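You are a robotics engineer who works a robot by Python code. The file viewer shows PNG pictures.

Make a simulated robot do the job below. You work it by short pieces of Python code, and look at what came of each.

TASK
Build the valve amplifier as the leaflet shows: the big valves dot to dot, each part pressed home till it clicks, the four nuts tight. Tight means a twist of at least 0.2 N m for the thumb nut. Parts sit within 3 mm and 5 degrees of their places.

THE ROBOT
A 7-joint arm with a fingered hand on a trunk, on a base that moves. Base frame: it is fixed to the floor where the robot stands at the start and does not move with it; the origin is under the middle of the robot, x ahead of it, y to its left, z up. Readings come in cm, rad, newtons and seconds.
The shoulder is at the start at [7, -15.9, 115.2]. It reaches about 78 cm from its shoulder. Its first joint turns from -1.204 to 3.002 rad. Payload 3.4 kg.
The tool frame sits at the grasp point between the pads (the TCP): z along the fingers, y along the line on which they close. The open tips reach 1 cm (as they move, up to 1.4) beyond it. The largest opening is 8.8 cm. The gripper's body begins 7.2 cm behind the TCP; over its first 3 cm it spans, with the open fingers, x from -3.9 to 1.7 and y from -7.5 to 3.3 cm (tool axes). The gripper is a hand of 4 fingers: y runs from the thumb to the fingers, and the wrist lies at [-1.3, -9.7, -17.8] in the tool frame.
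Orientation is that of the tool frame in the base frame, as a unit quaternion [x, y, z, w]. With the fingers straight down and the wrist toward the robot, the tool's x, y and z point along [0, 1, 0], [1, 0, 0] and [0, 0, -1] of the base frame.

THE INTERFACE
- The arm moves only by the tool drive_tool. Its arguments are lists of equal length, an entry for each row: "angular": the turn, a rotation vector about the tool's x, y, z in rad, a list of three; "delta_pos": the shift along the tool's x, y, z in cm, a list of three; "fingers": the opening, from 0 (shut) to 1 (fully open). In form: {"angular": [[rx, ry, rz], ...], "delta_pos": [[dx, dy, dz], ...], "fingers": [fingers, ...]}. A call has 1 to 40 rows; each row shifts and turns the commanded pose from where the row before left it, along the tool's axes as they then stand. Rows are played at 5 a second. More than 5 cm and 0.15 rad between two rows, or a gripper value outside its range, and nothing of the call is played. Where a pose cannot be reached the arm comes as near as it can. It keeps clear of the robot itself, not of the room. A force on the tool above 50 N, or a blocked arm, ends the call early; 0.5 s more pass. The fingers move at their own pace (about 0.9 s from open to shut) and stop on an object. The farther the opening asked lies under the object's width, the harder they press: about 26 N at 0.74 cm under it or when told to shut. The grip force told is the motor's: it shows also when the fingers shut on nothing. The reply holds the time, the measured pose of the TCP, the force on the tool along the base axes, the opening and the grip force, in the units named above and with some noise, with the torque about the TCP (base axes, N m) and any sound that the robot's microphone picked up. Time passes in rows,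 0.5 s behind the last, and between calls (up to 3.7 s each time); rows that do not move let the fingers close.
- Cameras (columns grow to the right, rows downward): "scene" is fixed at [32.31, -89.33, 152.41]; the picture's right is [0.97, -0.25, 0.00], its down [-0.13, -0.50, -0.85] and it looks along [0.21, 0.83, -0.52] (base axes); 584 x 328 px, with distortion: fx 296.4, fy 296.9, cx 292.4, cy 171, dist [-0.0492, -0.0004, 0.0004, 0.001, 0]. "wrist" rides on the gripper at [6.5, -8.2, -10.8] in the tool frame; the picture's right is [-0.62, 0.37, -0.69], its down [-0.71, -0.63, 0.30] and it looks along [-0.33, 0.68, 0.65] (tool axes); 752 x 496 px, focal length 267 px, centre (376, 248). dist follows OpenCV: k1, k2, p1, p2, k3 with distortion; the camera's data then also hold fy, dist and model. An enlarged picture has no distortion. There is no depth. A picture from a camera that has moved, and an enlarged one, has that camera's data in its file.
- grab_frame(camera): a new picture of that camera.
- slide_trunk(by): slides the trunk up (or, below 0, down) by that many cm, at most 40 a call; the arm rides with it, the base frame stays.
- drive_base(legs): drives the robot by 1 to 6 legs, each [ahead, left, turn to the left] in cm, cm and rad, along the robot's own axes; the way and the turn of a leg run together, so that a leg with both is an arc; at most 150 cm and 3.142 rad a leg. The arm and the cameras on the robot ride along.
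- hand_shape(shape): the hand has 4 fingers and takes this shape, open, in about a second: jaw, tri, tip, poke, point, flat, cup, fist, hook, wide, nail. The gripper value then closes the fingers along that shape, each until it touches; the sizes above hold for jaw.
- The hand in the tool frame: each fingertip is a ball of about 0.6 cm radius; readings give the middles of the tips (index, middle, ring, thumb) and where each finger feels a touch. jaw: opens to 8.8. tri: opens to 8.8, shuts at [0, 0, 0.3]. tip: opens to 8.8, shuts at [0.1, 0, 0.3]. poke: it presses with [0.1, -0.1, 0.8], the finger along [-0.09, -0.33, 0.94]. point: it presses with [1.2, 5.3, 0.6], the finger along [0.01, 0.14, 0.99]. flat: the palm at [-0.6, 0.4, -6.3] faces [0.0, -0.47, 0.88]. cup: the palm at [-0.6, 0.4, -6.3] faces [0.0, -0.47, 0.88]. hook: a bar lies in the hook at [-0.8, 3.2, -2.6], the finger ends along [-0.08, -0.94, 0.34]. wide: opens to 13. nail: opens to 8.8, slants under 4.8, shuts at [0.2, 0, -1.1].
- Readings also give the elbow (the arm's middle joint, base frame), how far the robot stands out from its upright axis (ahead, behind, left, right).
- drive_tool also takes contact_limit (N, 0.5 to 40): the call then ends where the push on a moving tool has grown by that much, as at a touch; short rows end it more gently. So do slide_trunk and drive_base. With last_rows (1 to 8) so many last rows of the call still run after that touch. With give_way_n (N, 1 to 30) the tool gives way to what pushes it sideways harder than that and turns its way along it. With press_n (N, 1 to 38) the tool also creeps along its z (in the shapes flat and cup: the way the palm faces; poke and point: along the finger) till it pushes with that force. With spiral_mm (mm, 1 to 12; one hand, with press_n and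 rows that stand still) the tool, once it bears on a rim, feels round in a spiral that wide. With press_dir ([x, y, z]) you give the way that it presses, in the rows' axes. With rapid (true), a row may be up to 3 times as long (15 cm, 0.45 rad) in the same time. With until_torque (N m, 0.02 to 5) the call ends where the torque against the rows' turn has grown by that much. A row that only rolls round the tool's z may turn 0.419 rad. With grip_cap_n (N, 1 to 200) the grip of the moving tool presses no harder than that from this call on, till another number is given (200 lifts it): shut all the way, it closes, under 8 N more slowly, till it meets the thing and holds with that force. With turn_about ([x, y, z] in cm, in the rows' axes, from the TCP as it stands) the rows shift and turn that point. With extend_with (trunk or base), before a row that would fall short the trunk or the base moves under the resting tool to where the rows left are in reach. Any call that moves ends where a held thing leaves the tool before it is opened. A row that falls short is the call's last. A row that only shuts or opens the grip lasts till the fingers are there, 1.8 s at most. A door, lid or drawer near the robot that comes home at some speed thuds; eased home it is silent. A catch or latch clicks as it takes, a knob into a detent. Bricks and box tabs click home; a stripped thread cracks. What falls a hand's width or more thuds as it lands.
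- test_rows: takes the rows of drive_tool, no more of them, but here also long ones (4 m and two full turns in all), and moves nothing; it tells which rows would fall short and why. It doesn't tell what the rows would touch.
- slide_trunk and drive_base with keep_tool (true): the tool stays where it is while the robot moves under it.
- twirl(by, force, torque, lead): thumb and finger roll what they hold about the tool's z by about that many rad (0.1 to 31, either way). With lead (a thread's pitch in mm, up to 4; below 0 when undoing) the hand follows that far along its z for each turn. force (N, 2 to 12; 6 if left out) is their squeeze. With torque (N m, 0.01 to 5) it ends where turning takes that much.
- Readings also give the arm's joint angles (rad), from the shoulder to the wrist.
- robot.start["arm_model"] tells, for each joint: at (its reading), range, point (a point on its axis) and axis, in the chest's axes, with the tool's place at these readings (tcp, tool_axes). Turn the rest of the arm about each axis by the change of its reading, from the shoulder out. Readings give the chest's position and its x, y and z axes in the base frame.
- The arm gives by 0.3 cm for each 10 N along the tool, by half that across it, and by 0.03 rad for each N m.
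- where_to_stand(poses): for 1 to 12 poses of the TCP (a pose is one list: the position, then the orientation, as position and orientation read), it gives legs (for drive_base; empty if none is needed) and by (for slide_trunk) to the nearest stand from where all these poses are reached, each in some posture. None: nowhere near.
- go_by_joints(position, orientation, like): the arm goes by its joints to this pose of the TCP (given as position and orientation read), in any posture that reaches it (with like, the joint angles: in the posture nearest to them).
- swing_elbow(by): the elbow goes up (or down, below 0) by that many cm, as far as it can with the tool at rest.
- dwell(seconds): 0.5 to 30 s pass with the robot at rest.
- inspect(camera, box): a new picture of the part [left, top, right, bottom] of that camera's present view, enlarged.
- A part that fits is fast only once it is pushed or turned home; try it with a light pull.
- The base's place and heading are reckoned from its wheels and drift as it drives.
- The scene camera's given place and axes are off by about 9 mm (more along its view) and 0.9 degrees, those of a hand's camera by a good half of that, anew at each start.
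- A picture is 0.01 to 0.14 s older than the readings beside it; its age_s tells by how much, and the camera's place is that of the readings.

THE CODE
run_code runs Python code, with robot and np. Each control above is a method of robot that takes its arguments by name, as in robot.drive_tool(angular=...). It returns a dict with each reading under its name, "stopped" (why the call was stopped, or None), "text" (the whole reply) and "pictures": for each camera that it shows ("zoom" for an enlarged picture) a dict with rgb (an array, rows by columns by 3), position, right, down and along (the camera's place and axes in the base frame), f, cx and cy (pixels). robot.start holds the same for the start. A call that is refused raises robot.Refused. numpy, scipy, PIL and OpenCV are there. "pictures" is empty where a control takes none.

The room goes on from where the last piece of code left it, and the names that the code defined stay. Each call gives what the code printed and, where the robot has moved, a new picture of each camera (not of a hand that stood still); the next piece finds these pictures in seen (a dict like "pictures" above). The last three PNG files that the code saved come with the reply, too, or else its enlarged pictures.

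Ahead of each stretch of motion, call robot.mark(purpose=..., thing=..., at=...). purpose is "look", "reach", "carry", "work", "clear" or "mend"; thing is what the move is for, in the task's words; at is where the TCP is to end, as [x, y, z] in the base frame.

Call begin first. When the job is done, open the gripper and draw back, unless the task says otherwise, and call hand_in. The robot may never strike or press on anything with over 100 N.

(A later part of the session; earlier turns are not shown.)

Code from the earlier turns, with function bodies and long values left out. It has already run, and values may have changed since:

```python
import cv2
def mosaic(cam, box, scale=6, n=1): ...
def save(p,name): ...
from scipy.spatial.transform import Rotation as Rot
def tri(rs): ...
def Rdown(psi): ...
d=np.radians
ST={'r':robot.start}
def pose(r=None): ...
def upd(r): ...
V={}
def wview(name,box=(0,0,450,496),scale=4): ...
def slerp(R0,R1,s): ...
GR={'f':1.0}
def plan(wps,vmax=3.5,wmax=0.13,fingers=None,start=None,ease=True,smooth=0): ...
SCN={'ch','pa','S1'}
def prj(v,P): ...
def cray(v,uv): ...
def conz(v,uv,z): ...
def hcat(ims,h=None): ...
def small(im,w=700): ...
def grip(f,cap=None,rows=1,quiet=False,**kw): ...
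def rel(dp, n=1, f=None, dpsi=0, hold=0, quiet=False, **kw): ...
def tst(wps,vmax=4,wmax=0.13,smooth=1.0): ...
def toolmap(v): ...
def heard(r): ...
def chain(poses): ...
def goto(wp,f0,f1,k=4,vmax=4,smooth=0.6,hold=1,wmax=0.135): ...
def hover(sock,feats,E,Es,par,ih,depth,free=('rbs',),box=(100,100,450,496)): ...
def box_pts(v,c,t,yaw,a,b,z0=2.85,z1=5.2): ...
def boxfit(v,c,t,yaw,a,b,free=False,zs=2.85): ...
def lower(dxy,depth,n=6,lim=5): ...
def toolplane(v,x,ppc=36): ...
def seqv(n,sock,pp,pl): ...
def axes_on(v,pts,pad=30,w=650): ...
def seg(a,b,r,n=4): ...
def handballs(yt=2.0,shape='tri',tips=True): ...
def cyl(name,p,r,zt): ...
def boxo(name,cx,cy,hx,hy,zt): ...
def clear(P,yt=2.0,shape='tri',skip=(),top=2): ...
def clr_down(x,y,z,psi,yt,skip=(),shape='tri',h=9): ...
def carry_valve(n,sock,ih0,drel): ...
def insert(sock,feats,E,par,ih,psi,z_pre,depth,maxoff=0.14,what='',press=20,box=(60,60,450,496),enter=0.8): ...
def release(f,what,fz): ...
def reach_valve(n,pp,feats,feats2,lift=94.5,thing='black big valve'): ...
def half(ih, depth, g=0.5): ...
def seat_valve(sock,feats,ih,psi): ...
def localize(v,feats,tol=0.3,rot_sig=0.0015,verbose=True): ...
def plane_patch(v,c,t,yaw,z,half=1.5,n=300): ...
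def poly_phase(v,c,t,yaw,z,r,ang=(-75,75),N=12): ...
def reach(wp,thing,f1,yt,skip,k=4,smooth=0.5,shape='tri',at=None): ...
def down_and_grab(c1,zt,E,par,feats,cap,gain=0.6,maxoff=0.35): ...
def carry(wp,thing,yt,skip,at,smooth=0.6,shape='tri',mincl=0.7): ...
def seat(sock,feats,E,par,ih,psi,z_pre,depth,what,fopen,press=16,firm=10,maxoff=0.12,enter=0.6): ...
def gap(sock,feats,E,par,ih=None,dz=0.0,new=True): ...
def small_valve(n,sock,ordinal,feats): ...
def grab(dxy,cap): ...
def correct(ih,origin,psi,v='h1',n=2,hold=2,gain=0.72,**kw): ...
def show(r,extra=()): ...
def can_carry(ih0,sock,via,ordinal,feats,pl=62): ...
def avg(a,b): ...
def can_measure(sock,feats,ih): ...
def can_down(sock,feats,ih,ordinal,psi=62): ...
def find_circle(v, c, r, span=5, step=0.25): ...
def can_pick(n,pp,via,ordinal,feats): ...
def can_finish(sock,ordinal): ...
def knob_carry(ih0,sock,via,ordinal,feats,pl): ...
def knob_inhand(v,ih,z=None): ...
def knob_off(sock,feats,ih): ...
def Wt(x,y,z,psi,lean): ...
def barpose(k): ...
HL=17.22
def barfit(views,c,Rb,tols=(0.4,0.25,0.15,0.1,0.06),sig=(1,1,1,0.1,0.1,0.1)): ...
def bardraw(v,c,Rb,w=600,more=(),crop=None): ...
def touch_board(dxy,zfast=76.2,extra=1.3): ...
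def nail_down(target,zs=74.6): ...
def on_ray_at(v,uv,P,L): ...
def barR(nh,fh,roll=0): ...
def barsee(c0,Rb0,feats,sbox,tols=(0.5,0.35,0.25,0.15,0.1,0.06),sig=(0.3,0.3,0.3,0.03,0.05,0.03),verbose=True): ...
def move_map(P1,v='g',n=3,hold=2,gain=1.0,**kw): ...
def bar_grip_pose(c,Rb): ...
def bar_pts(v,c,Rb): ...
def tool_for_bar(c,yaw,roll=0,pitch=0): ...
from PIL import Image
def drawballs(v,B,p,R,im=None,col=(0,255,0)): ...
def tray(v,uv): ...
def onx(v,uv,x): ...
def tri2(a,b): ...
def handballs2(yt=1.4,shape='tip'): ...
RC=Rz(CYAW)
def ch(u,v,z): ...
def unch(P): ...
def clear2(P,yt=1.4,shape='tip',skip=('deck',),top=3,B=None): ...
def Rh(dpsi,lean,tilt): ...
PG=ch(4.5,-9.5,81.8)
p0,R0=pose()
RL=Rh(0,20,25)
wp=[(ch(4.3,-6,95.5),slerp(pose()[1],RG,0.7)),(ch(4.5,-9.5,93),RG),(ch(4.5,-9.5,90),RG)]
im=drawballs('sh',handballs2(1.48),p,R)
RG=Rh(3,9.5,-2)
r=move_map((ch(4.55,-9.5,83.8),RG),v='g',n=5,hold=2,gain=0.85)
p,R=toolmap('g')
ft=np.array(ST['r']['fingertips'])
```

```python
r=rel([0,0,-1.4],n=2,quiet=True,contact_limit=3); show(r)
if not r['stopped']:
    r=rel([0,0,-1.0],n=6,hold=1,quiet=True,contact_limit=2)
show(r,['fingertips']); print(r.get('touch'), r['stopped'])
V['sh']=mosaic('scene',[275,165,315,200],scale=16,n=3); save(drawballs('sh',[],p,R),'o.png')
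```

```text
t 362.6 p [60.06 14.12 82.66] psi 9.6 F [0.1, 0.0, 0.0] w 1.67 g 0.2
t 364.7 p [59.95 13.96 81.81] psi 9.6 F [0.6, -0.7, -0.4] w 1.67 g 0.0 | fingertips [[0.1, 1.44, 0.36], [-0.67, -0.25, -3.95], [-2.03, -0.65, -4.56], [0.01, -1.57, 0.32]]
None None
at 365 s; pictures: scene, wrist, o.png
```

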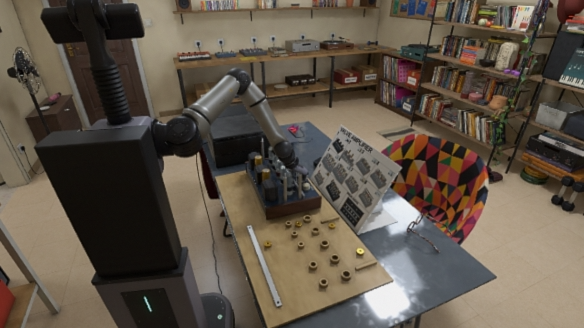

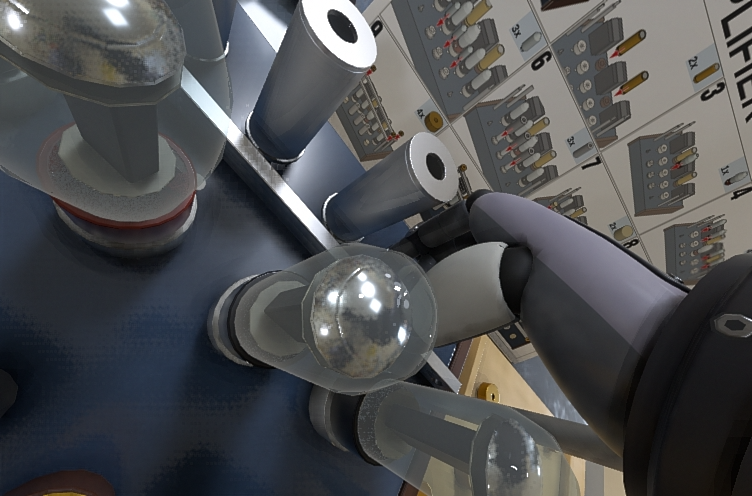

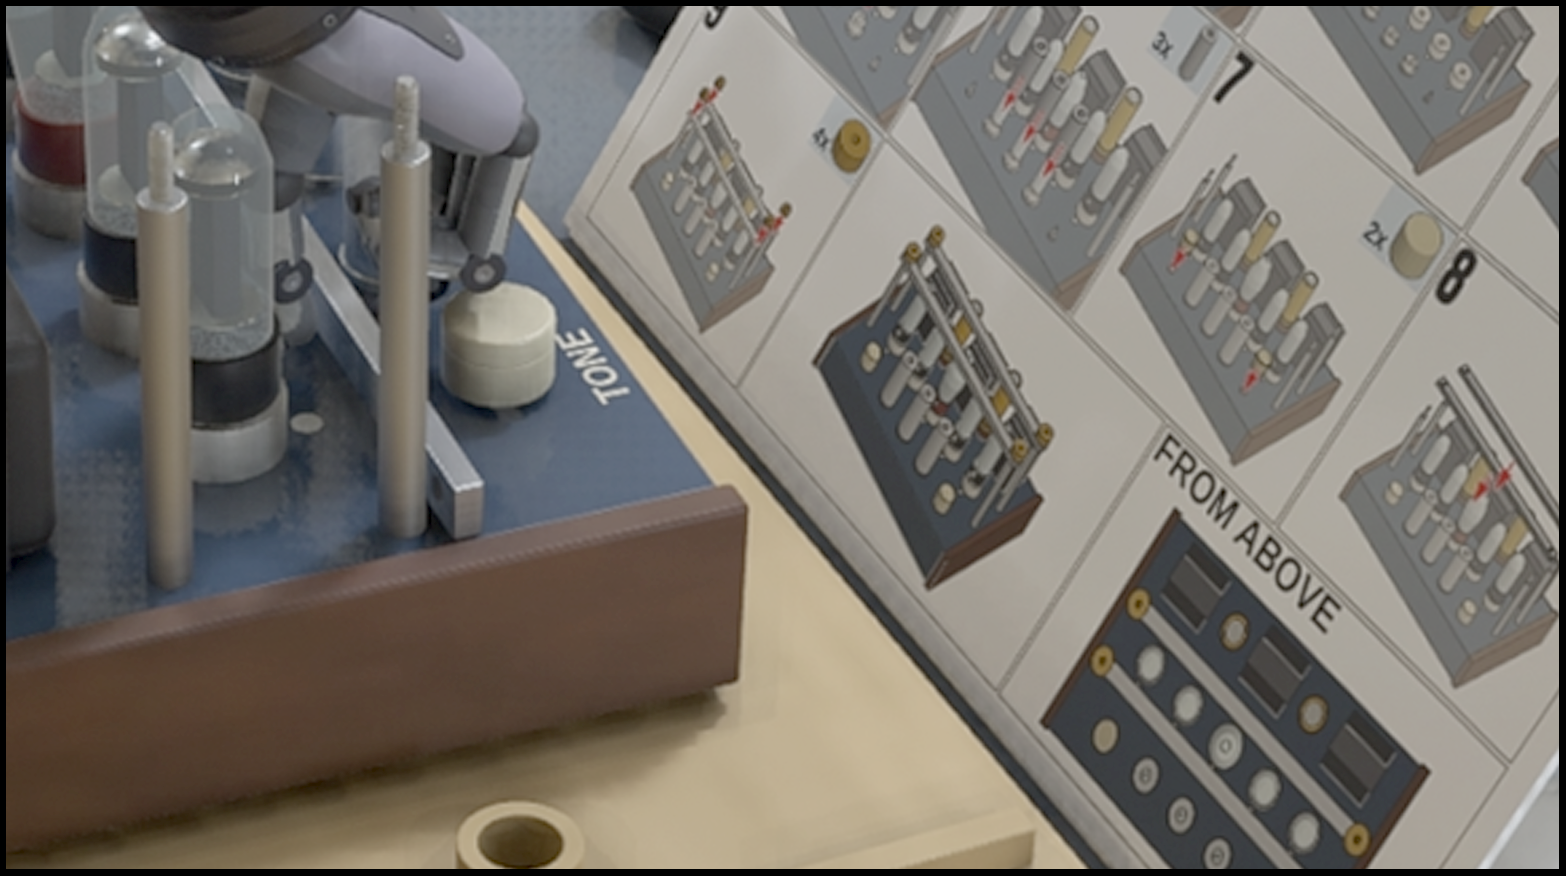

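```python
robot.mark(purpose='mend',thing='bar',at=[float(x) for x in pose()[0]])
r=grip(0,cap=12,rows=3); print(r.get('touch'))
V['sb']=mosaic('scene',[235,185,395,320],scale=8,n=2); SCN.add('sb')
im=drawballs('sb',[],p,R)
for u in (0,4.5,9):
    for v_ in np.arange(-20,-60,-5): cv2.circle(im,tuple(np.round(prj('sb',ch(u,v_,76.2))).astype(int)),3,(255,0,0),-1)
for u in (0,4.5,9):
    for v_ in (-18.6,-19.6,-20.6): cv2.circle(im,tuple(np.round(prj('sb',ch(u,v_,81.4))).astype(int)),2,(0,255,0),-1)
save(im,'o.png')
```

```text
t 366.4 p [60.06 14.03 81.77] psi 9.3 F [0.5, -0.1, -0.2] w 0.51 g 11.6 mF [0.05, -0.25, 0.16] | fingertips [[0.74, 0.67, 0.22], [-0.7, -0.32, -4.68], [-2.08, -0.61, -5.28], [0.42, -0.79, 0.25]]
[[0.79, 0.37, 0.44], None, None, [0.32, -0.54, 0.11]]
at 366 s; pictures: scene, wrist, o.png
```

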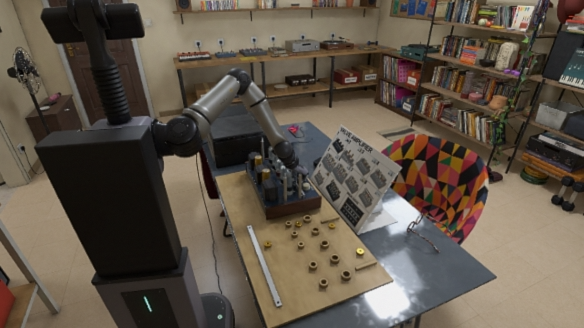

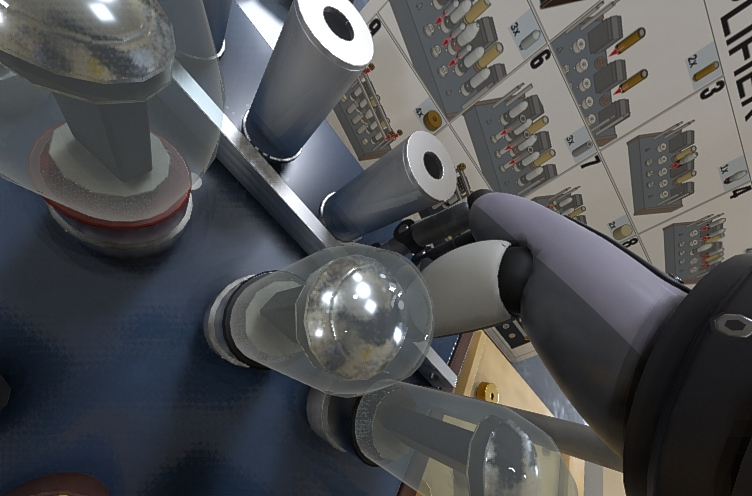

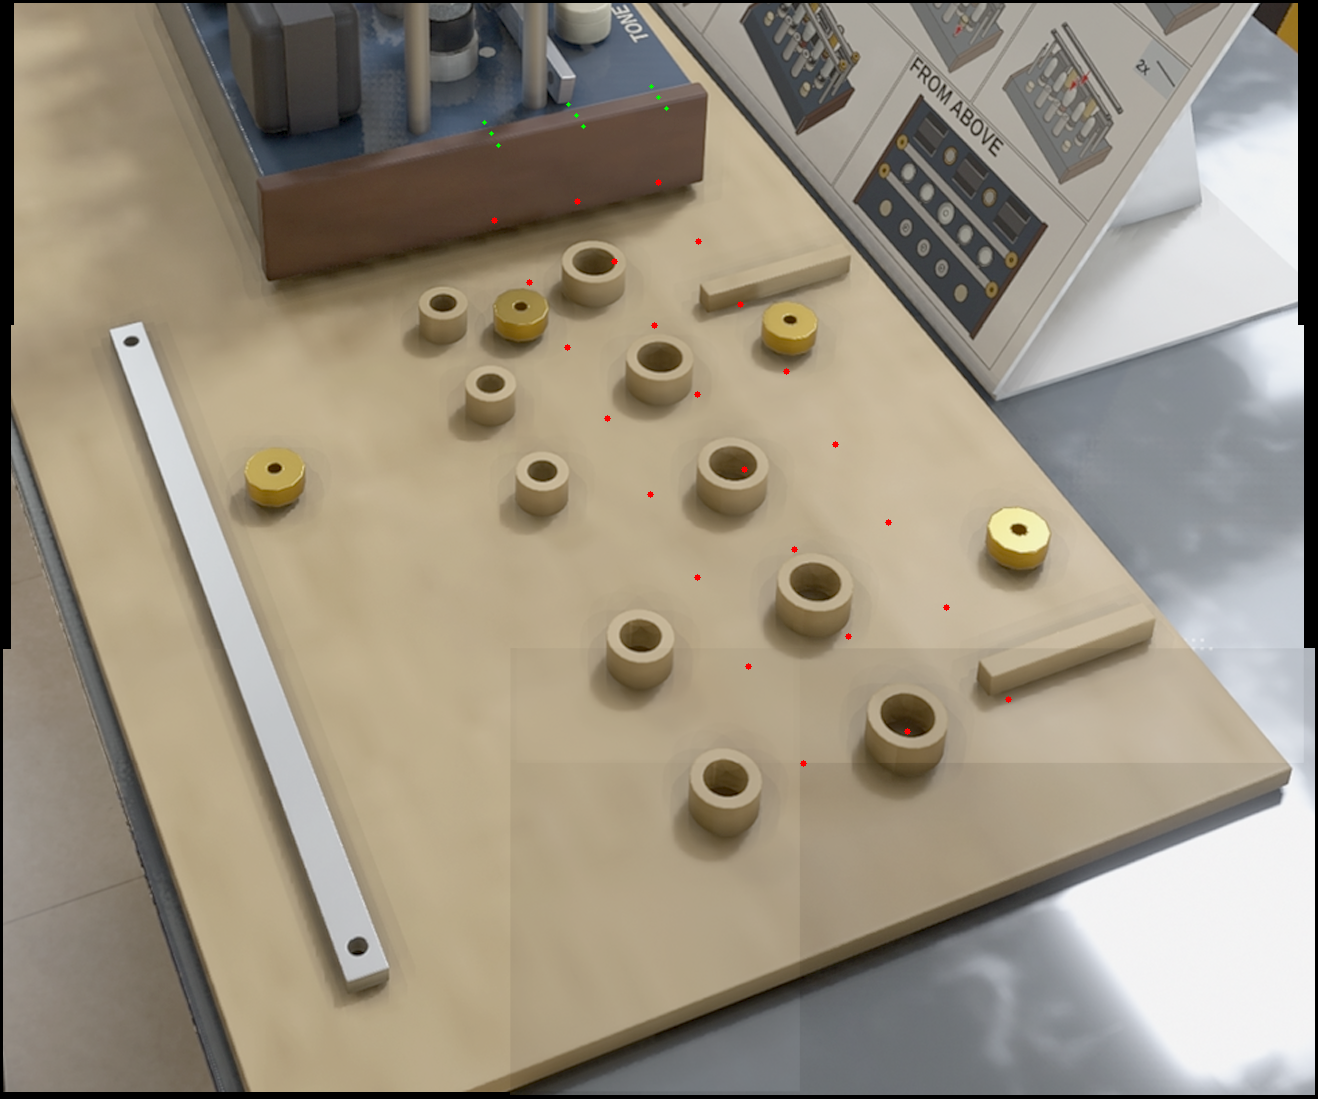

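```python
for nm,uv in dict(v1=(594,260),v2=(659,354),v3=(733,462),rd=(814,580),v4=(907,713),t1=(443,301),t2=(490,381),t3=(542,469),c1=(641,634),c2=(725,776)).items():
    q=conz('sb',np.array(uv,float),76.2); globals().setdefault('HOLD',{})[nm]=q; print(nm,q.round(2),unch(q).round(2))
for uv in [(268,181),(706,88),(268,280),(703,182)]: print(unch(conz('sb',np.array(uv,float),81.4)).round(2),unch(conz('sb',np.array(uv,float),75.1)).round(2))
wp1=[(ch(4.6,-9.6,88),Rh(3,9.5,0)),(ch(4.8,-10.5,95.3),Rh(2,12,14))]
wp2=[(ch(4.9,-21,95.3),Rh(0,12,14)),(ch(4.7,-29,88),Rh(0,14,8)),(ch(4.5,-36,82),Rh(0,18,-3)),(ch(4.3,-41.7,79.2),Rh(0,35,-10))]
for P in plan(wp1+wp2,2.0,0.1,smooth=0.8): print(unch(P[0]).round(1),clear2(P,0.85,top=2))
print(chain(wp1+wp2))
robot.mark(purpose='mend',thing='bar',at=[float(x) for x in wp1[-1][0]])
r=goto(wp1,0,0,vmax=1.5,wmax=0.06,smooth=0.8); print(r.get('touch'),r['fingertips'])
V['sh']=mosaic('scene',[250,120,330,205],scale=10,n=2); save(drawballs('sh',[],p,R),'o.png')
```

```text
v1 [60.52 -1.23 76.2 ] [  3.59 -24.58  76.2 ]
v2 [61.65 -8.47 76.2 ] [  3.92 -31.9   76.2 ]
v3 [ 62.79 -15.95  76.2 ] [  4.23 -39.46  76.2 ]
rd [ 63.9  -23.25  76.2 ] [  4.53 -46.84  76.2 ]
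v4 [ 65.09 -30.57  76.2 ] [  4.9  -54.25  76.2 ]
t1 [52.6  -2.44 76.2 ] [ -4.42 -24.92  76.2 ]
t2 [53.5  -8.38 76.2 ] [ -4.17 -30.92  76.2 ]
t3 [ 54.42 -14.38  76.2 ] [ -3.91 -36.98  76.2 ]
c1 [ 56.01 -24.32  76.2 ] [ -3.42 -47.03  76.2 ]
c2 [ 57.16 -31.73  76.2 ] [ -3.1  -54.52  76.2 ]
[-11.42 -19.5   81.4 ] [ -9.59 -11.65  75.1 ]
[ 11.57 -19.75  81.4 ] [ 15.43 -11.93  75.1 ]
[-13.34 -26.51  81.4 ] [-11.68 -19.28  75.1 ]
[  8.26 -26.71  81.4 ] [ 11.83 -19.5   75.1 ]
[ 4.8 -9.4 82.7] [(0.71, 'cs3'), (1.0, 'ktone')]
[ 4.7 -9.5 84.7] [(0.8, 'cs3'), (1.41, 'vS5')]
[ 4.6 -9.6 86.6] [(0.97, 'cs3'), (1.72, 'vS5')]
[ 4.6 -9.7 88.6] [(1.7, 'cs3'), (2.13, 'vS5')]
[ 4.7 -9.9 90.5] [(2.31, 'vS5'), (2.96, 'cs3')]
[  4.7 -10.1  92.4] [(2.88, 'vS5'), (3.99, 'vS4')]
[  4.8 -10.5  94.2] [(3.94, 'vS5'), (5.17, 'vS4')]
[  4.8 -11.6  95.2] [(4.49, 'vS5'), (4.75, 'pNR')]
[  4.8 -13.4  95.3] [(3.03, 'pNR'), (3.95, 'pNRb')]
[  4.8 -15.4  95.3] [(1.4, 'pNR'), (2.95, 'pNRb')]
[  4.9 -17.3  95.3] [(0.74, 'pNR'), (2.72, 'pNRb')]
[  4.9 -19.3  95.3] [(1.69, 'pNR'), (3.09, 'pNRb')]
[  4.9 -21.1  94.9] [(3.13, 'pNR'), (3.84, 'pNRb')]
[  4.9 -22.6  93.8] [(4.18, 'pNR'), (4.58, 'pNRb')]
[  4.8 -24.   92.5] [(5.27, 'pNR'), (5.54, 'pNRb')]
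[  4.8 -25.5  91.2] [(6.1, 'pNR'), (6.57, 'pNRb')]
[  4.8 -26.9  89.9] [(6.53, 'pNL'), (7.32, 'pNR')]
[  4.7 -28.3  88.6] [(5.66, 'pNL'), (7.17, 'pNR')]
[  4.7 -29.8  87.3] [(5.43, 'pNL'), (6.89, 'pNR')]
[  4.6 -31.3  86.1] [(5.91, 'pNL'), (7.17, 'pNR')]
[  4.6 -32.7  84.8] [(6.87, 'pNL'), (7.88, 'pNR')]
[  4.6 -34.2  83.5] [(8.2, 'pNL'), (8.92, 'pNLb')]
[  4.5 -35.7  82.3] [(9.84, 'pNL'), (10.28, 'pNLb')]
[  4.5 -37.4  81.3] [(11.95, 'pNR'), (11.96, 'pNL')]
[  4.4 -39.1  80.5] [(13.8, 'pNR'), (13.97, 'pNRb')]
[  4.3 -40.8  79.6] [(15.88, 'pNR'), (15.94, 'pNRb')]
[  4.3 -41.7  79.2] [(16.99, 'pNR'), (16.99, 'pNRb')]
None
t 369.1 p [60.02 12.65 95.05] psi 8.4 F [0.0, -0.1, -0.7] w 0.47 g 12.3 | joint angles [2.806, 0.494, -0.946, 1.946, -0.967, -0.386, 1.086] | elbow [36.66, 6.31, 136.88]
[[0.04, 0.42, 0.29], None, None, [0.1, -0.34, 0.22]] [[0.05, 0.73, 0.21], [-0.75, -0.16, -5.0], [-2.03, -0.3, -5.54], [0.17, -0.82, 0.25]]
at 369 s; pictures: scene, wrist, o.png
```

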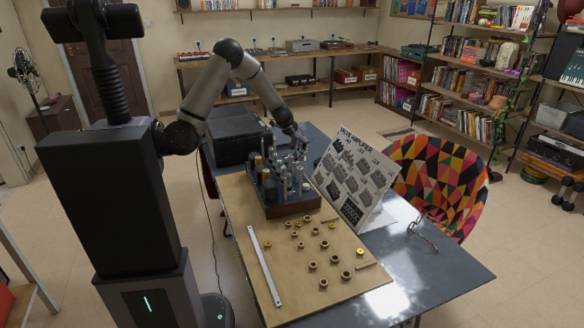

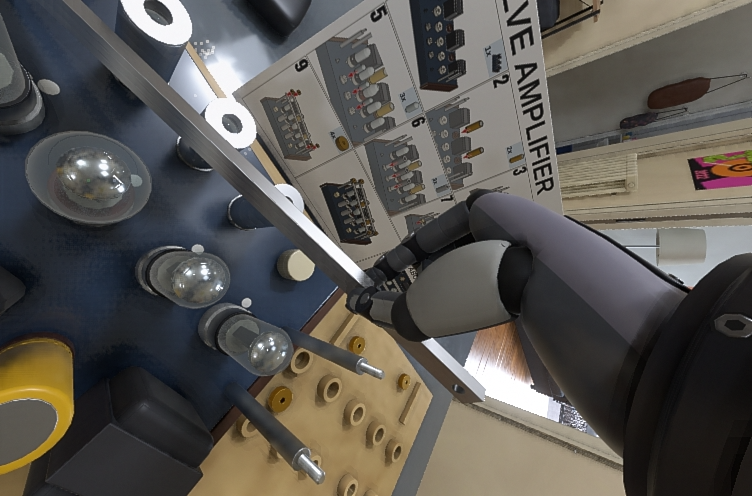

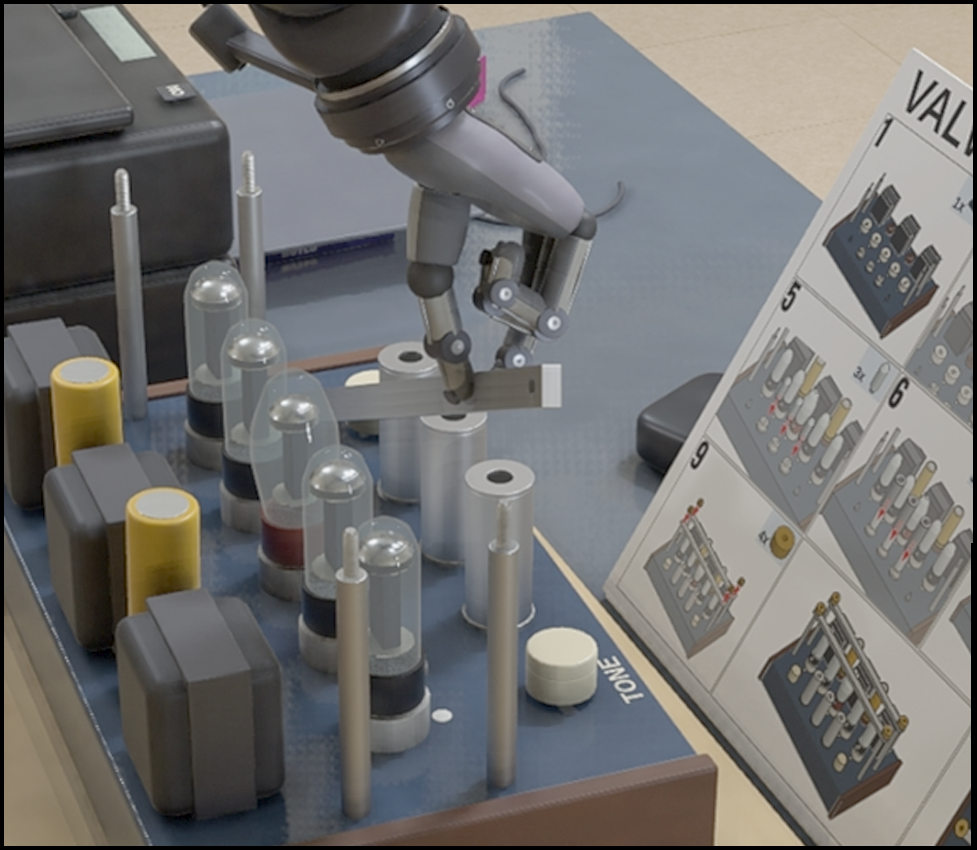

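```python
wp2=[(ch(5.0,-21,95.5),Rh(0,12,14)),(ch(4.8,-29,88),Rh(0,14,8)),(ch(4.6,-35.5,82.3),Rh(0,22,-3)),(ch(4.2,-41.3,79.4),Rh(0,45,-10))]
print(chain(wp2+[(ch(4.15,-41.5,78.3),Rh(0,45,-10))]),tst(wp2,2.0,0.08))
robot.mark(purpose='mend',thing='bar',at=[float(x) for x in wp2[-1][0]])
r=goto(wp2,0,0,vmax=2.0,wmax=0.08,smooth=0.8,hold=2); print(r.get('touch'),r['fingertips'],unch(pose()[0]))
V['sh']=mosaic('scene',[270,170,365,280],scale=10,n=2); save(drawballs('sh',[],p,R),'o.png')
```

```text
None (None, 22)
t 377.0 p [ 63.01 -17.72  79.66] psi 6.5 F [0.0, -1.0, -1.2] w 0.42 g 11.7 mF [0.2, 0.11, -0.58] | joint angles [2.311, 1.557, -1.518, 0.866, 0.974, -1.192, -0.75] | elbow [48.32, -5.65, 113.39]
[[0.05, 0.38, 0.24], None, None, [0.04, -0.46, 0.17]] [[0.05, 0.73, 0.21], [-0.75, -0.16, -5.0], [-2.03, -0.3, -5.54], [0.03, -0.76, 0.18]] [  4.255 -41.245  79.66 ]
at 377 s; pictures: scene, wrist, o.png
```

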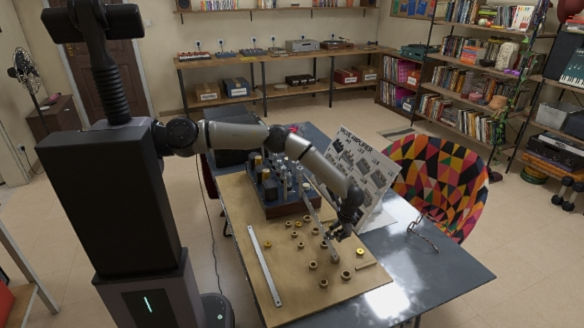

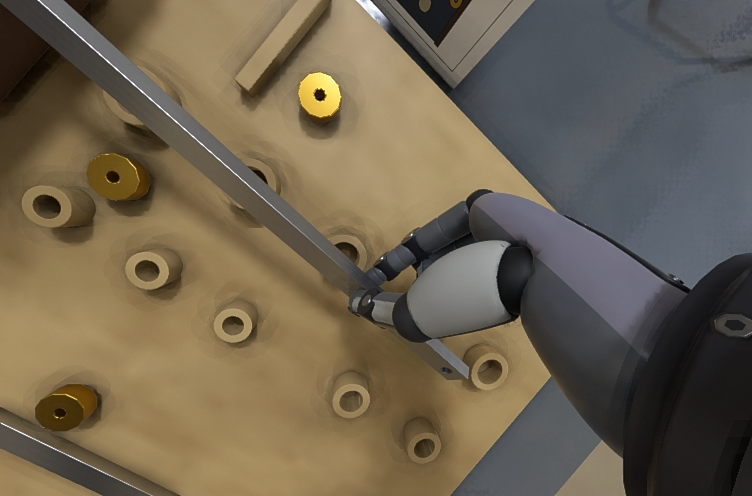

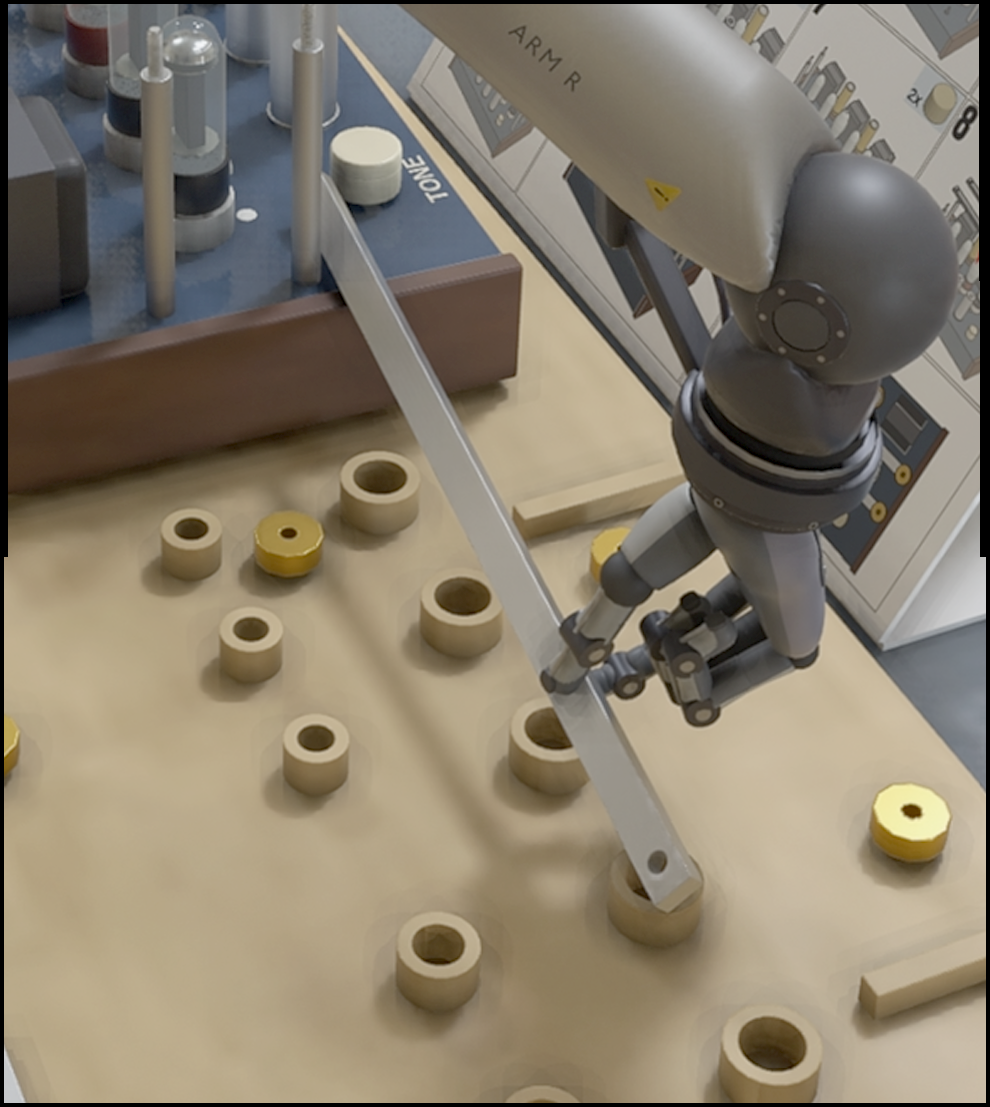

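```python
wview('g',(0,0,620,496),scale=3); localize('g',['n1','n2','n3','n4'])
p,R=toolmap('g'); print(unch(p))
# bar frame: top face = the face the thumb is on
def Rbar(roll,pitch,yaw): return Rot.from_euler('yxz',[roll,pitch,yaw],degrees=True).as_matrix()
h_=tri(['g','sh'],[np.array([447*3+V['g']['cx']-376*3,370*3+V['g']['cy']-248*3.]),np.array([657,860.])]) if False else None
a=cray('g',np.array([(447-376)*3+V['g']['cx'],(370-248)*3+V['g']['cy']])); b=cray('sh',np.array([657,860.])); hn,e=tri2(a,b); print('near hole',unch(hn),e)
Rb=Rbar(-45,7.5,6.0); c=hn+Rb[:,1]*HL
c,Rb,q=barfit(['sh'],c,Rb,sig=(0.3,0.3,0.1,0.03,0.2,0.03)); print(q,unch(c),np.degrees(Rot.from_matrix(Rb).as_euler('yxz')))
for s in (-18.4,-16.5,-9,0,13,18.4): print(s,unch(c+Rb@np.array([-0.8,s,-0.8])).round(2))
save(hcat([bardraw('g',c,Rb,700),bardraw('sh',c,Rb,700)]),'o.png')
```

```text
loc g [-0.257 -0.026  0.083] [-0.019  0.065  0.036] res mm 0.06 ['n1', 'n2', 'n3']
[  3.962 -41.123  79.772]
near hole [  3.471 -48.72   79.211] [0.04711796677984095, 0.04711796677983833]
(0.0243, 0.62) [  3.798 -31.541  81.415] [-26.082   8.125   5.38 ]
-18.4 [  3.14 -49.6   77.76]
-16.5 [  3.17 -47.72  78.02]
-9 [  3.29 -40.29  79.08]
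0 [  3.43 -31.38  80.36]
13 [  3.64 -18.52  82.19]
18.4 [  3.73 -13.17  82.96]
at 377 s; pictures: o.png
```

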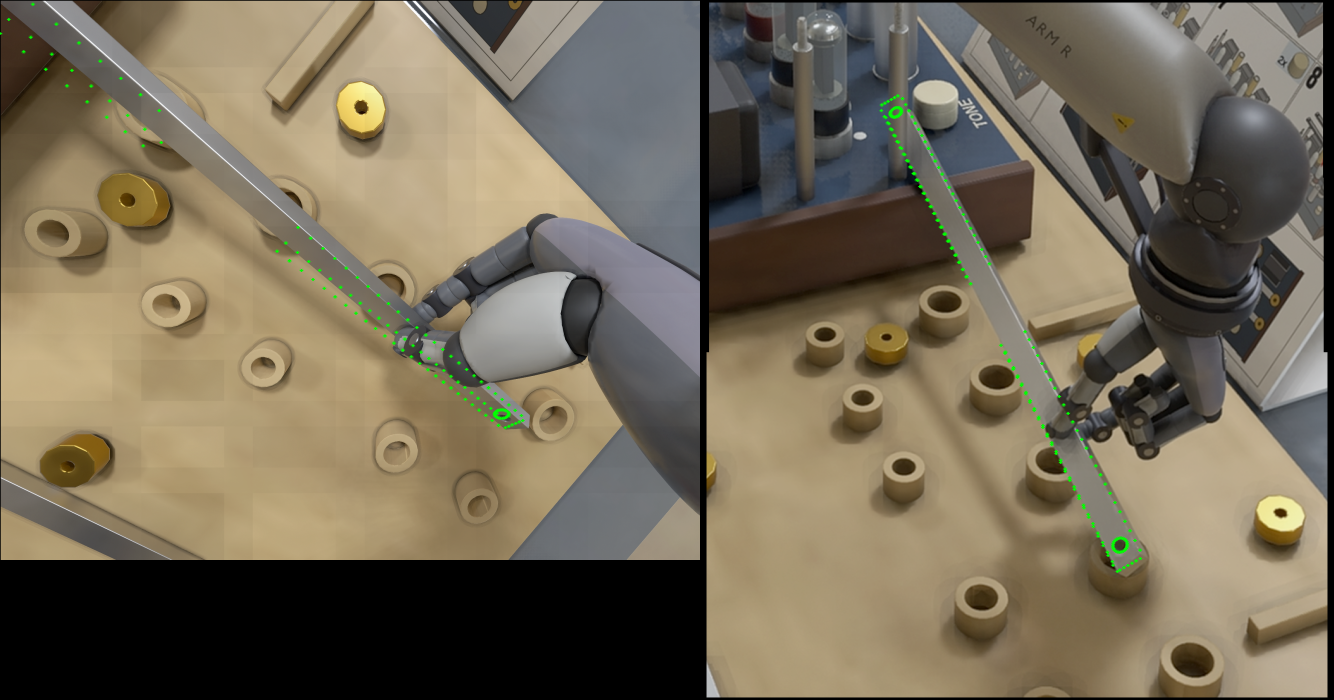

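```python
robot.mark(purpose='mend',thing='bar',at=[float(x) for x in ch(4.5,-41.3,78.2)])
dl=RC@np.array([0.25,-0.1,-1.45])
r=rel(dl,n=5,hold=2,contact_limit=2); print(unch(pose()[0]))
r=grip(0.33,rows=2)
V['sh']=mosaic('scene',[270,170,365,280],scale=10,n=2); save(drawballs('sh',[],p,R),'o.png')
```

```text
t 378.5 p [ 63.2  -17.84  78.06] psi 6.6 F [-0.2, 0.2, -0.5] w 0.43 g 12.4 mF [-0.04, 0.07, -0.36]
[  4.431 -41.385  78.06 ]
t 380.1 p [ 63.24 -17.8   78.08] psi 6.5 F [0.2, -0.8, -0.2] w 2.95 g 0.1 mF [0.01, -0.16, -0.2] | fingertips [[0.08, 2.11, 0.45], [-0.67, -0.33, -3.97], [-2.06, -0.61, -4.76], [-0.02, -2.1, 0.18]]
at 380 s; pictures: scene, wrist, o.png
```

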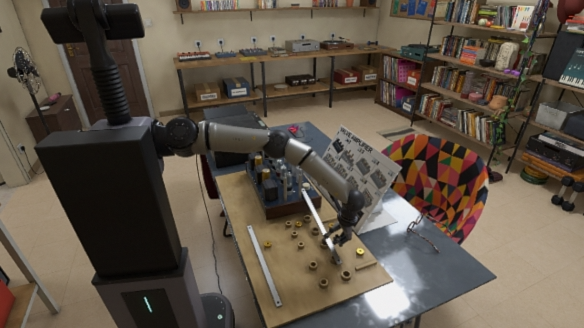

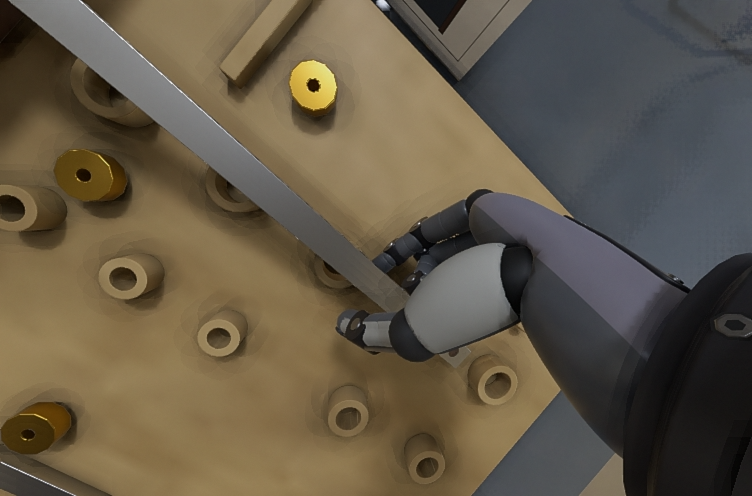

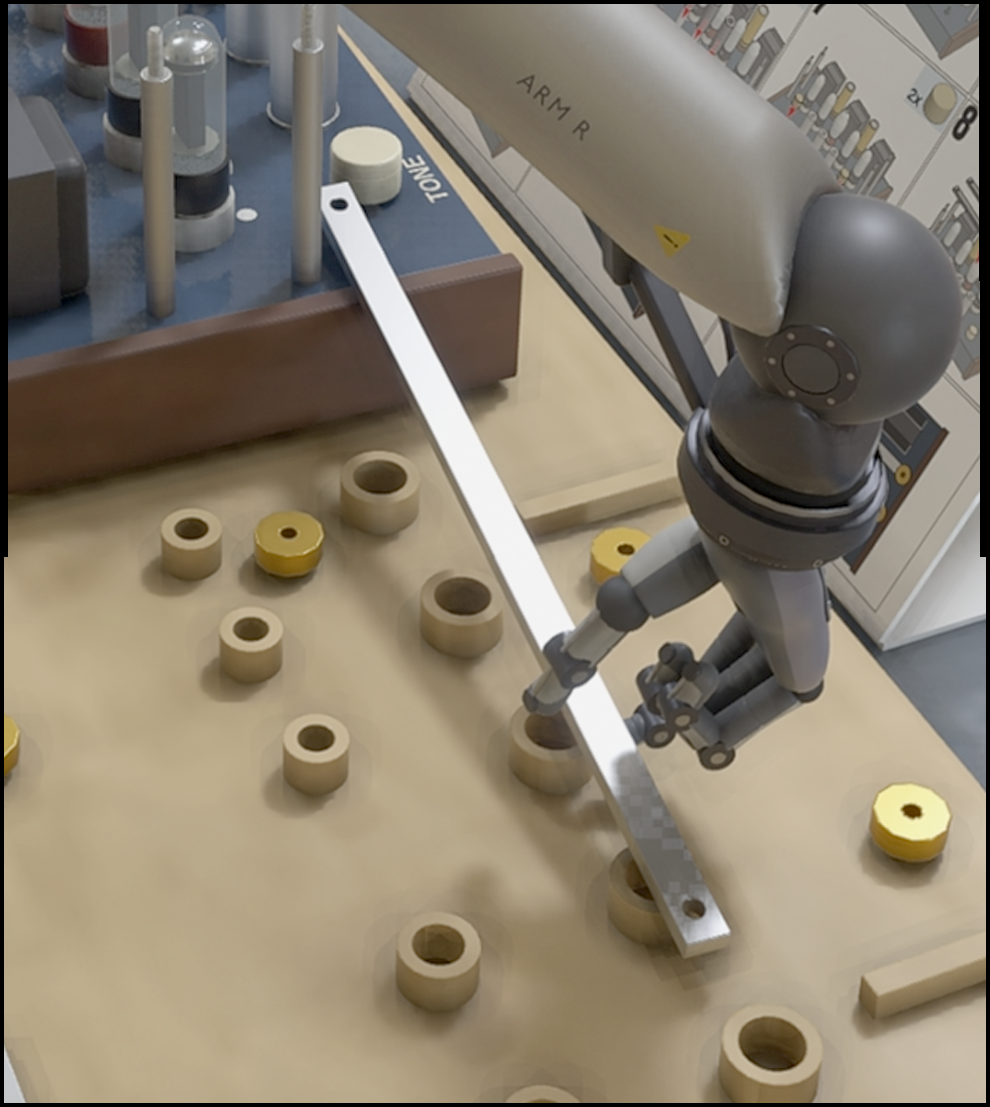

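```python
wview('g',(0,0,620,496),scale=3); localize('g',['n1','n2','n3','n4'])
hn,e=tri2(cray('g',np.array([(454-376)*3+V['g']['cx'],(355-248)*3+V['g']['cy']])),cray('sh',np.array([694,908.]))); print(unch(hn),e)
o_,d_=cray('sh',np.array([339,204.])); d_=d_/np.linalg.norm(d_); bq=(o_-hn)@d_; ts=-bq+np.array([-1,1])*np.sqrt(bq**2-((o_-hn)@(o_-hn)-(2*HL)**2)); hf=min([o_+t*d_ for t in ts],key=lambda q:abs(q[2]-83)); print(unch(hf))
c,Rb,q=barfit(['g','sh'],(hn+hf)/2,barR(hn,hf),sig=(0.3,0.3,0.3,0.03,0.03,0.03)); print(q,unch(c),np.degrees(Rot.from_matrix(Rb).as_euler('yxz')))
save(hcat([bardraw('g',c,Rb,700),bardraw('sh',c,Rb,700)]),'o.png')
cB,RB=c,Rb
def bar_grip_pose(c,Rb,zc=-0.12,lean=0.0,xo=0.0):
    Rt=Rb@Rdown(0)@Rot.from_rotvec([d(lean),0,0]).as_matrix()
    return c-Rb[:,2]*0.4-Rt@np.array([xo,0.0,zc]),Rt
G=bar_grip_pose(cB,RB); p0,R0=pose(); u0=unch(p0)
wp=[(ch(u0[0]+1.7,u0[1],u0[2]+0.15),R0),(ch(u0[0]+2.0,u0[1]+1,u0[2]+3.8),slerp(R0,G[1],0.25)),(G[0]-G[1][:,2]*4.5,G[1])]
print(tst(wp,2.0,0.12,0.4),chain(wp+[G]),clear2(wp[-1],5,'tri'),clear2(G,2.2,'tri'))
```

```text
loc g [0. 0. 0.] [0. 0. 0.] res mm -1.00 []
[  4.938 -49.021  76.757] [0.11663749801111616, 0.11663749801110394]
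[  5.453 -15.077  82.56 ]
(0.0175, 0.76) [  5.32  -31.66   79.273] [-0.594  9.969  5.31 ]
(None, 9) None [(7.75, 'pNL'), (8.17, 'pNLb'), (10.29, 'pNR')] [(6.37, 'pNLb'), (6.67, 'pNL'), (9.1, 'pNRb')]
at 380 s; pictures: scene, wrist, o.png
```

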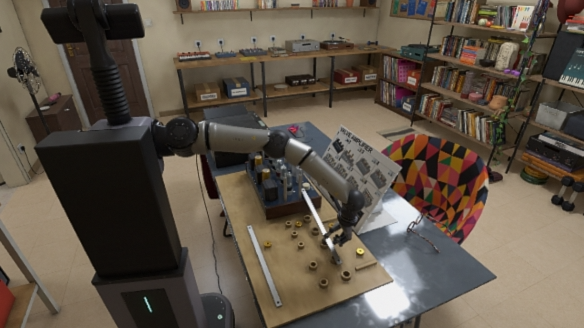

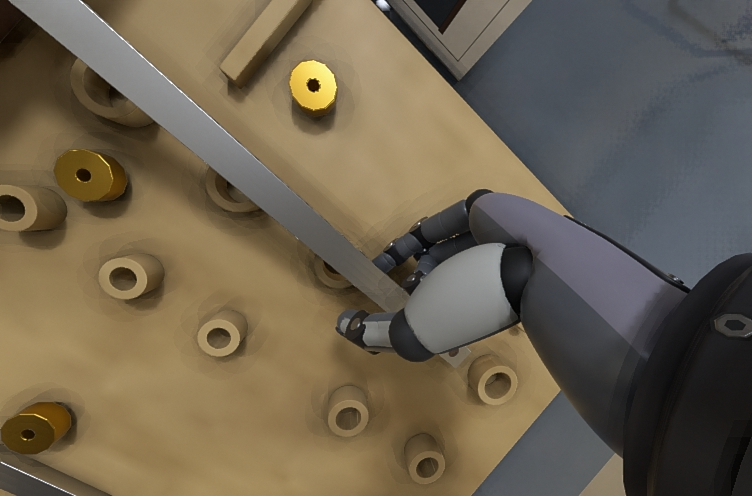

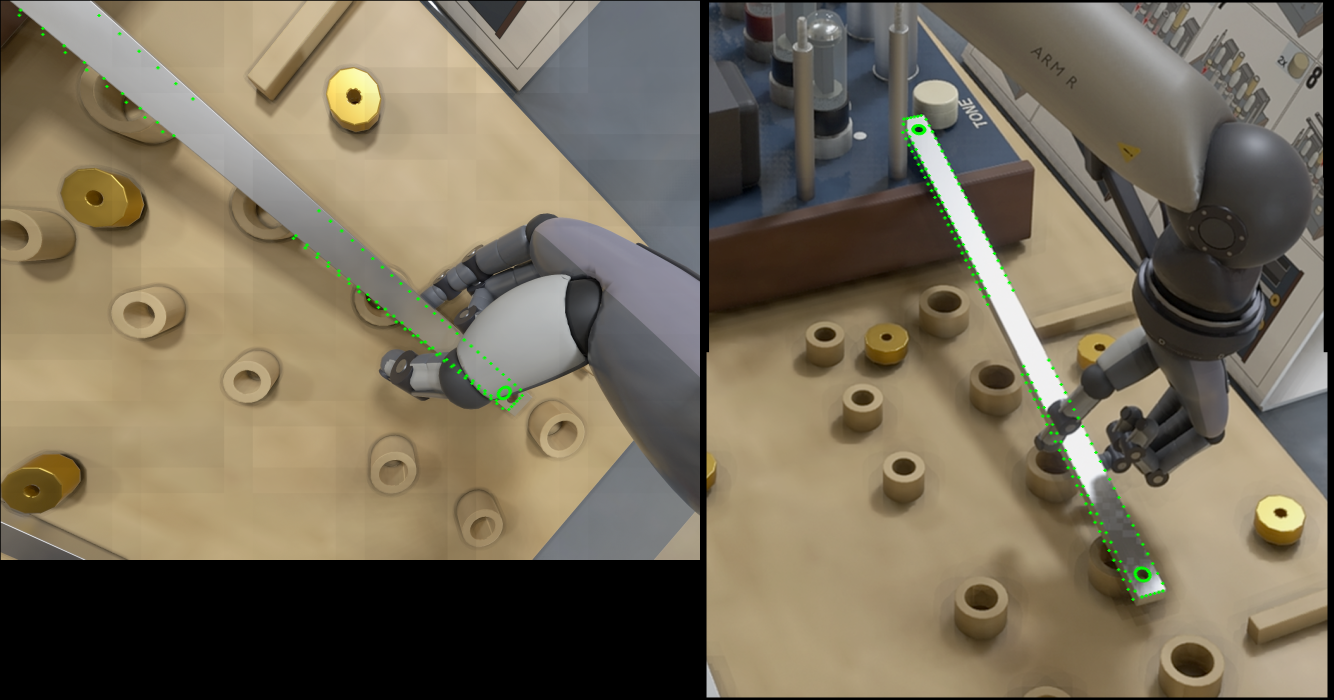

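```python
robot.mark(purpose='mend',thing='bar',at=[float(x) for x in wp[-1][0]])
r=goto(wp,0.33,0.33,vmax=1.6,wmax=0.11,smooth=0.4,hold=0)
r=upd(robot.hand_shape(shape='tri')); GR['f']=1
r=goto([(G[0]-G[1][:,2]*2.4,G[1])],0.32,0.32,vmax=0.6,smooth=0,hold=2); show(r,['fingertips'])
wview('g',(0,0,620,496),scale=3); localize('g',['n1','n2','n3','n4','pNR','pNL'])
V['sh']=mosaic('scene',[270,170,365,280],scale=10,n=2)
p,R=toolmap('g')
c,Rb,q=barfit(['g','sh'],cB,RB,sig=(0.3,0.3,0.3,0.03,0.03,0.03)); print(q,unch(c),np.degrees(Rot.from_matrix(Rb).as_euler('yxz')),R.T@(c-p))
save(hcat([bardraw('g',c,Rb,800),bardraw('sh',c,Rb,700)]),'o.png')
```

```text
t 382.7 p [63.01 -8.83 83.18] psi 5.3 F [-0.3, 0.6, 0.5] w 2.91 g 0.0 | joint angles [2.456, 1.068, -1.513, 1.899, 2.238, -0.944, -2.033] | elbow [46.85, 3.47, 123.39]
t 385.2 p [63.01 -8.35 80.98] psi 5.4 F [-0.8, 0.0, 0.8] w 2.77 g 0.1 mF [0.21, 0.43, 0.43] | joint angles [2.454, 1.122, -1.459, 1.866, 2.29, -0.927, -2.094] | elbow [47.49, 2.64, 122.17]
t 385.2 p [63.01 -8.35 80.98] psi 5.4 F [-0.8, 0.0, 0.8] w 2.77 g 0.1 mF [0.21, 0.43, 0.43] | fingertips [[0.72, 2.03, 0.31], [-0.69, 1.98, 0.29], [-2.06, -0.61, -4.76], [0.0, -2.11, 0.21]]
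loc g [ 0.042 -0.036  0.126] [-0.005 -0.014 -0.006] res mm 0.02 ['n2', 'n3']
(0.0192, 0.66) [  5.165 -31.967  79.614] [0.93  9.784 5.244] [-0.479 -0.099  1.399]
at 385 s; pictures: scene, wrist, o.png
```

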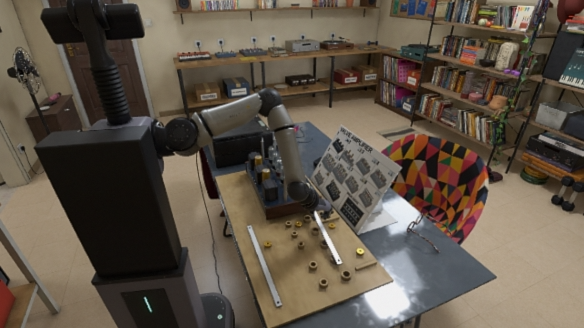

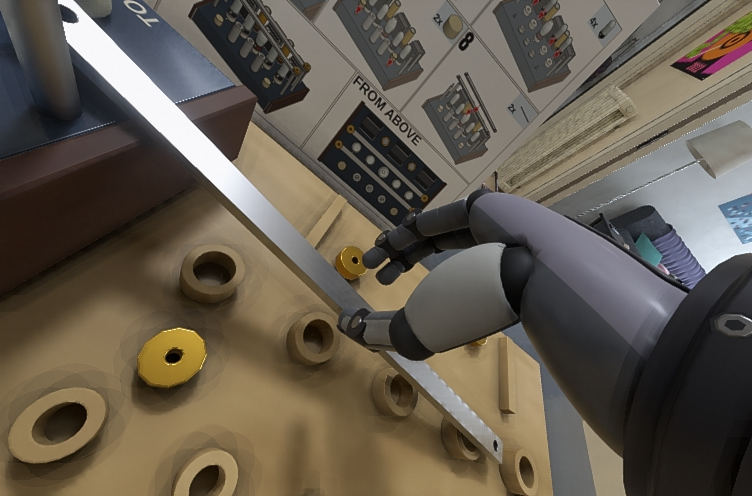

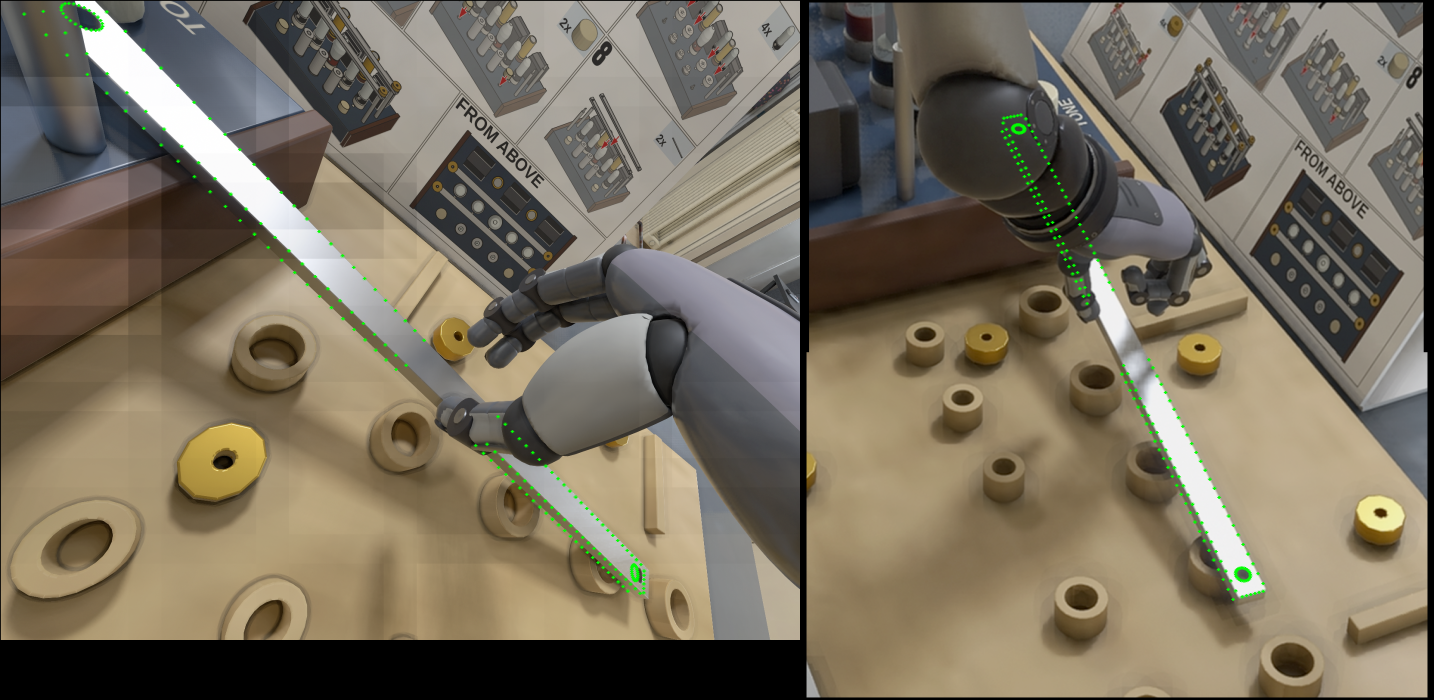

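```python
wview('g',(0,0,620,496),scale=5); localize('g',['n1','n2','n3','n4','pNR','pNL']); p,R=toolmap('g')
for k in range(2):
    c,Rb,q=barfit(['g','sh'],c,Rb,tols=(0.3,0.2,0.12,0.08,0.05),sig=(0.3,0.3,0.3,0.03,0.03,0.03)); print(q,unch(c),np.degrees(Rot.from_matrix(Rb).as_euler('yxz')),R.T@(c-p))
save(hcat([bardraw('g',c,Rb,520,crop=(c+Rb[:,1]*HL,2.5)),bardraw('g',c,Rb,520,crop=(c-Rb[:,1]*HL,3)),bardraw('sh',c,Rb,520,crop=(c-Rb[:,1]*HL,3))]),'o.png')
for s in (-17.2,-16.5,0,12.3): print(s,unch(c+Rb@np.array([0,s,-0.8])).round(2))
```

```text
loc g [ 0.04  -0.038  0.132] [ 0.031 -0.002 -0.087] res mm 0.12 ['n2', 'n3', 'n4']
(0.0107, 0.84) [  5.065 -32.132  79.796] [1.509 9.629 5.234] [-0.607 -0.184  1.193]
(0.0109, 0.84) [  5.065 -32.133  79.796] [1.527 9.629 5.232] [-0.607 -0.184  1.192]
-17.2 [  4.73 -48.95  76.13]
-16.5 [  4.74 -48.26  76.25]
0 [  5.05 -32.    79.01]
12.3 [  5.27 -19.87  81.06]
at 385 s; pictures: o.png
```

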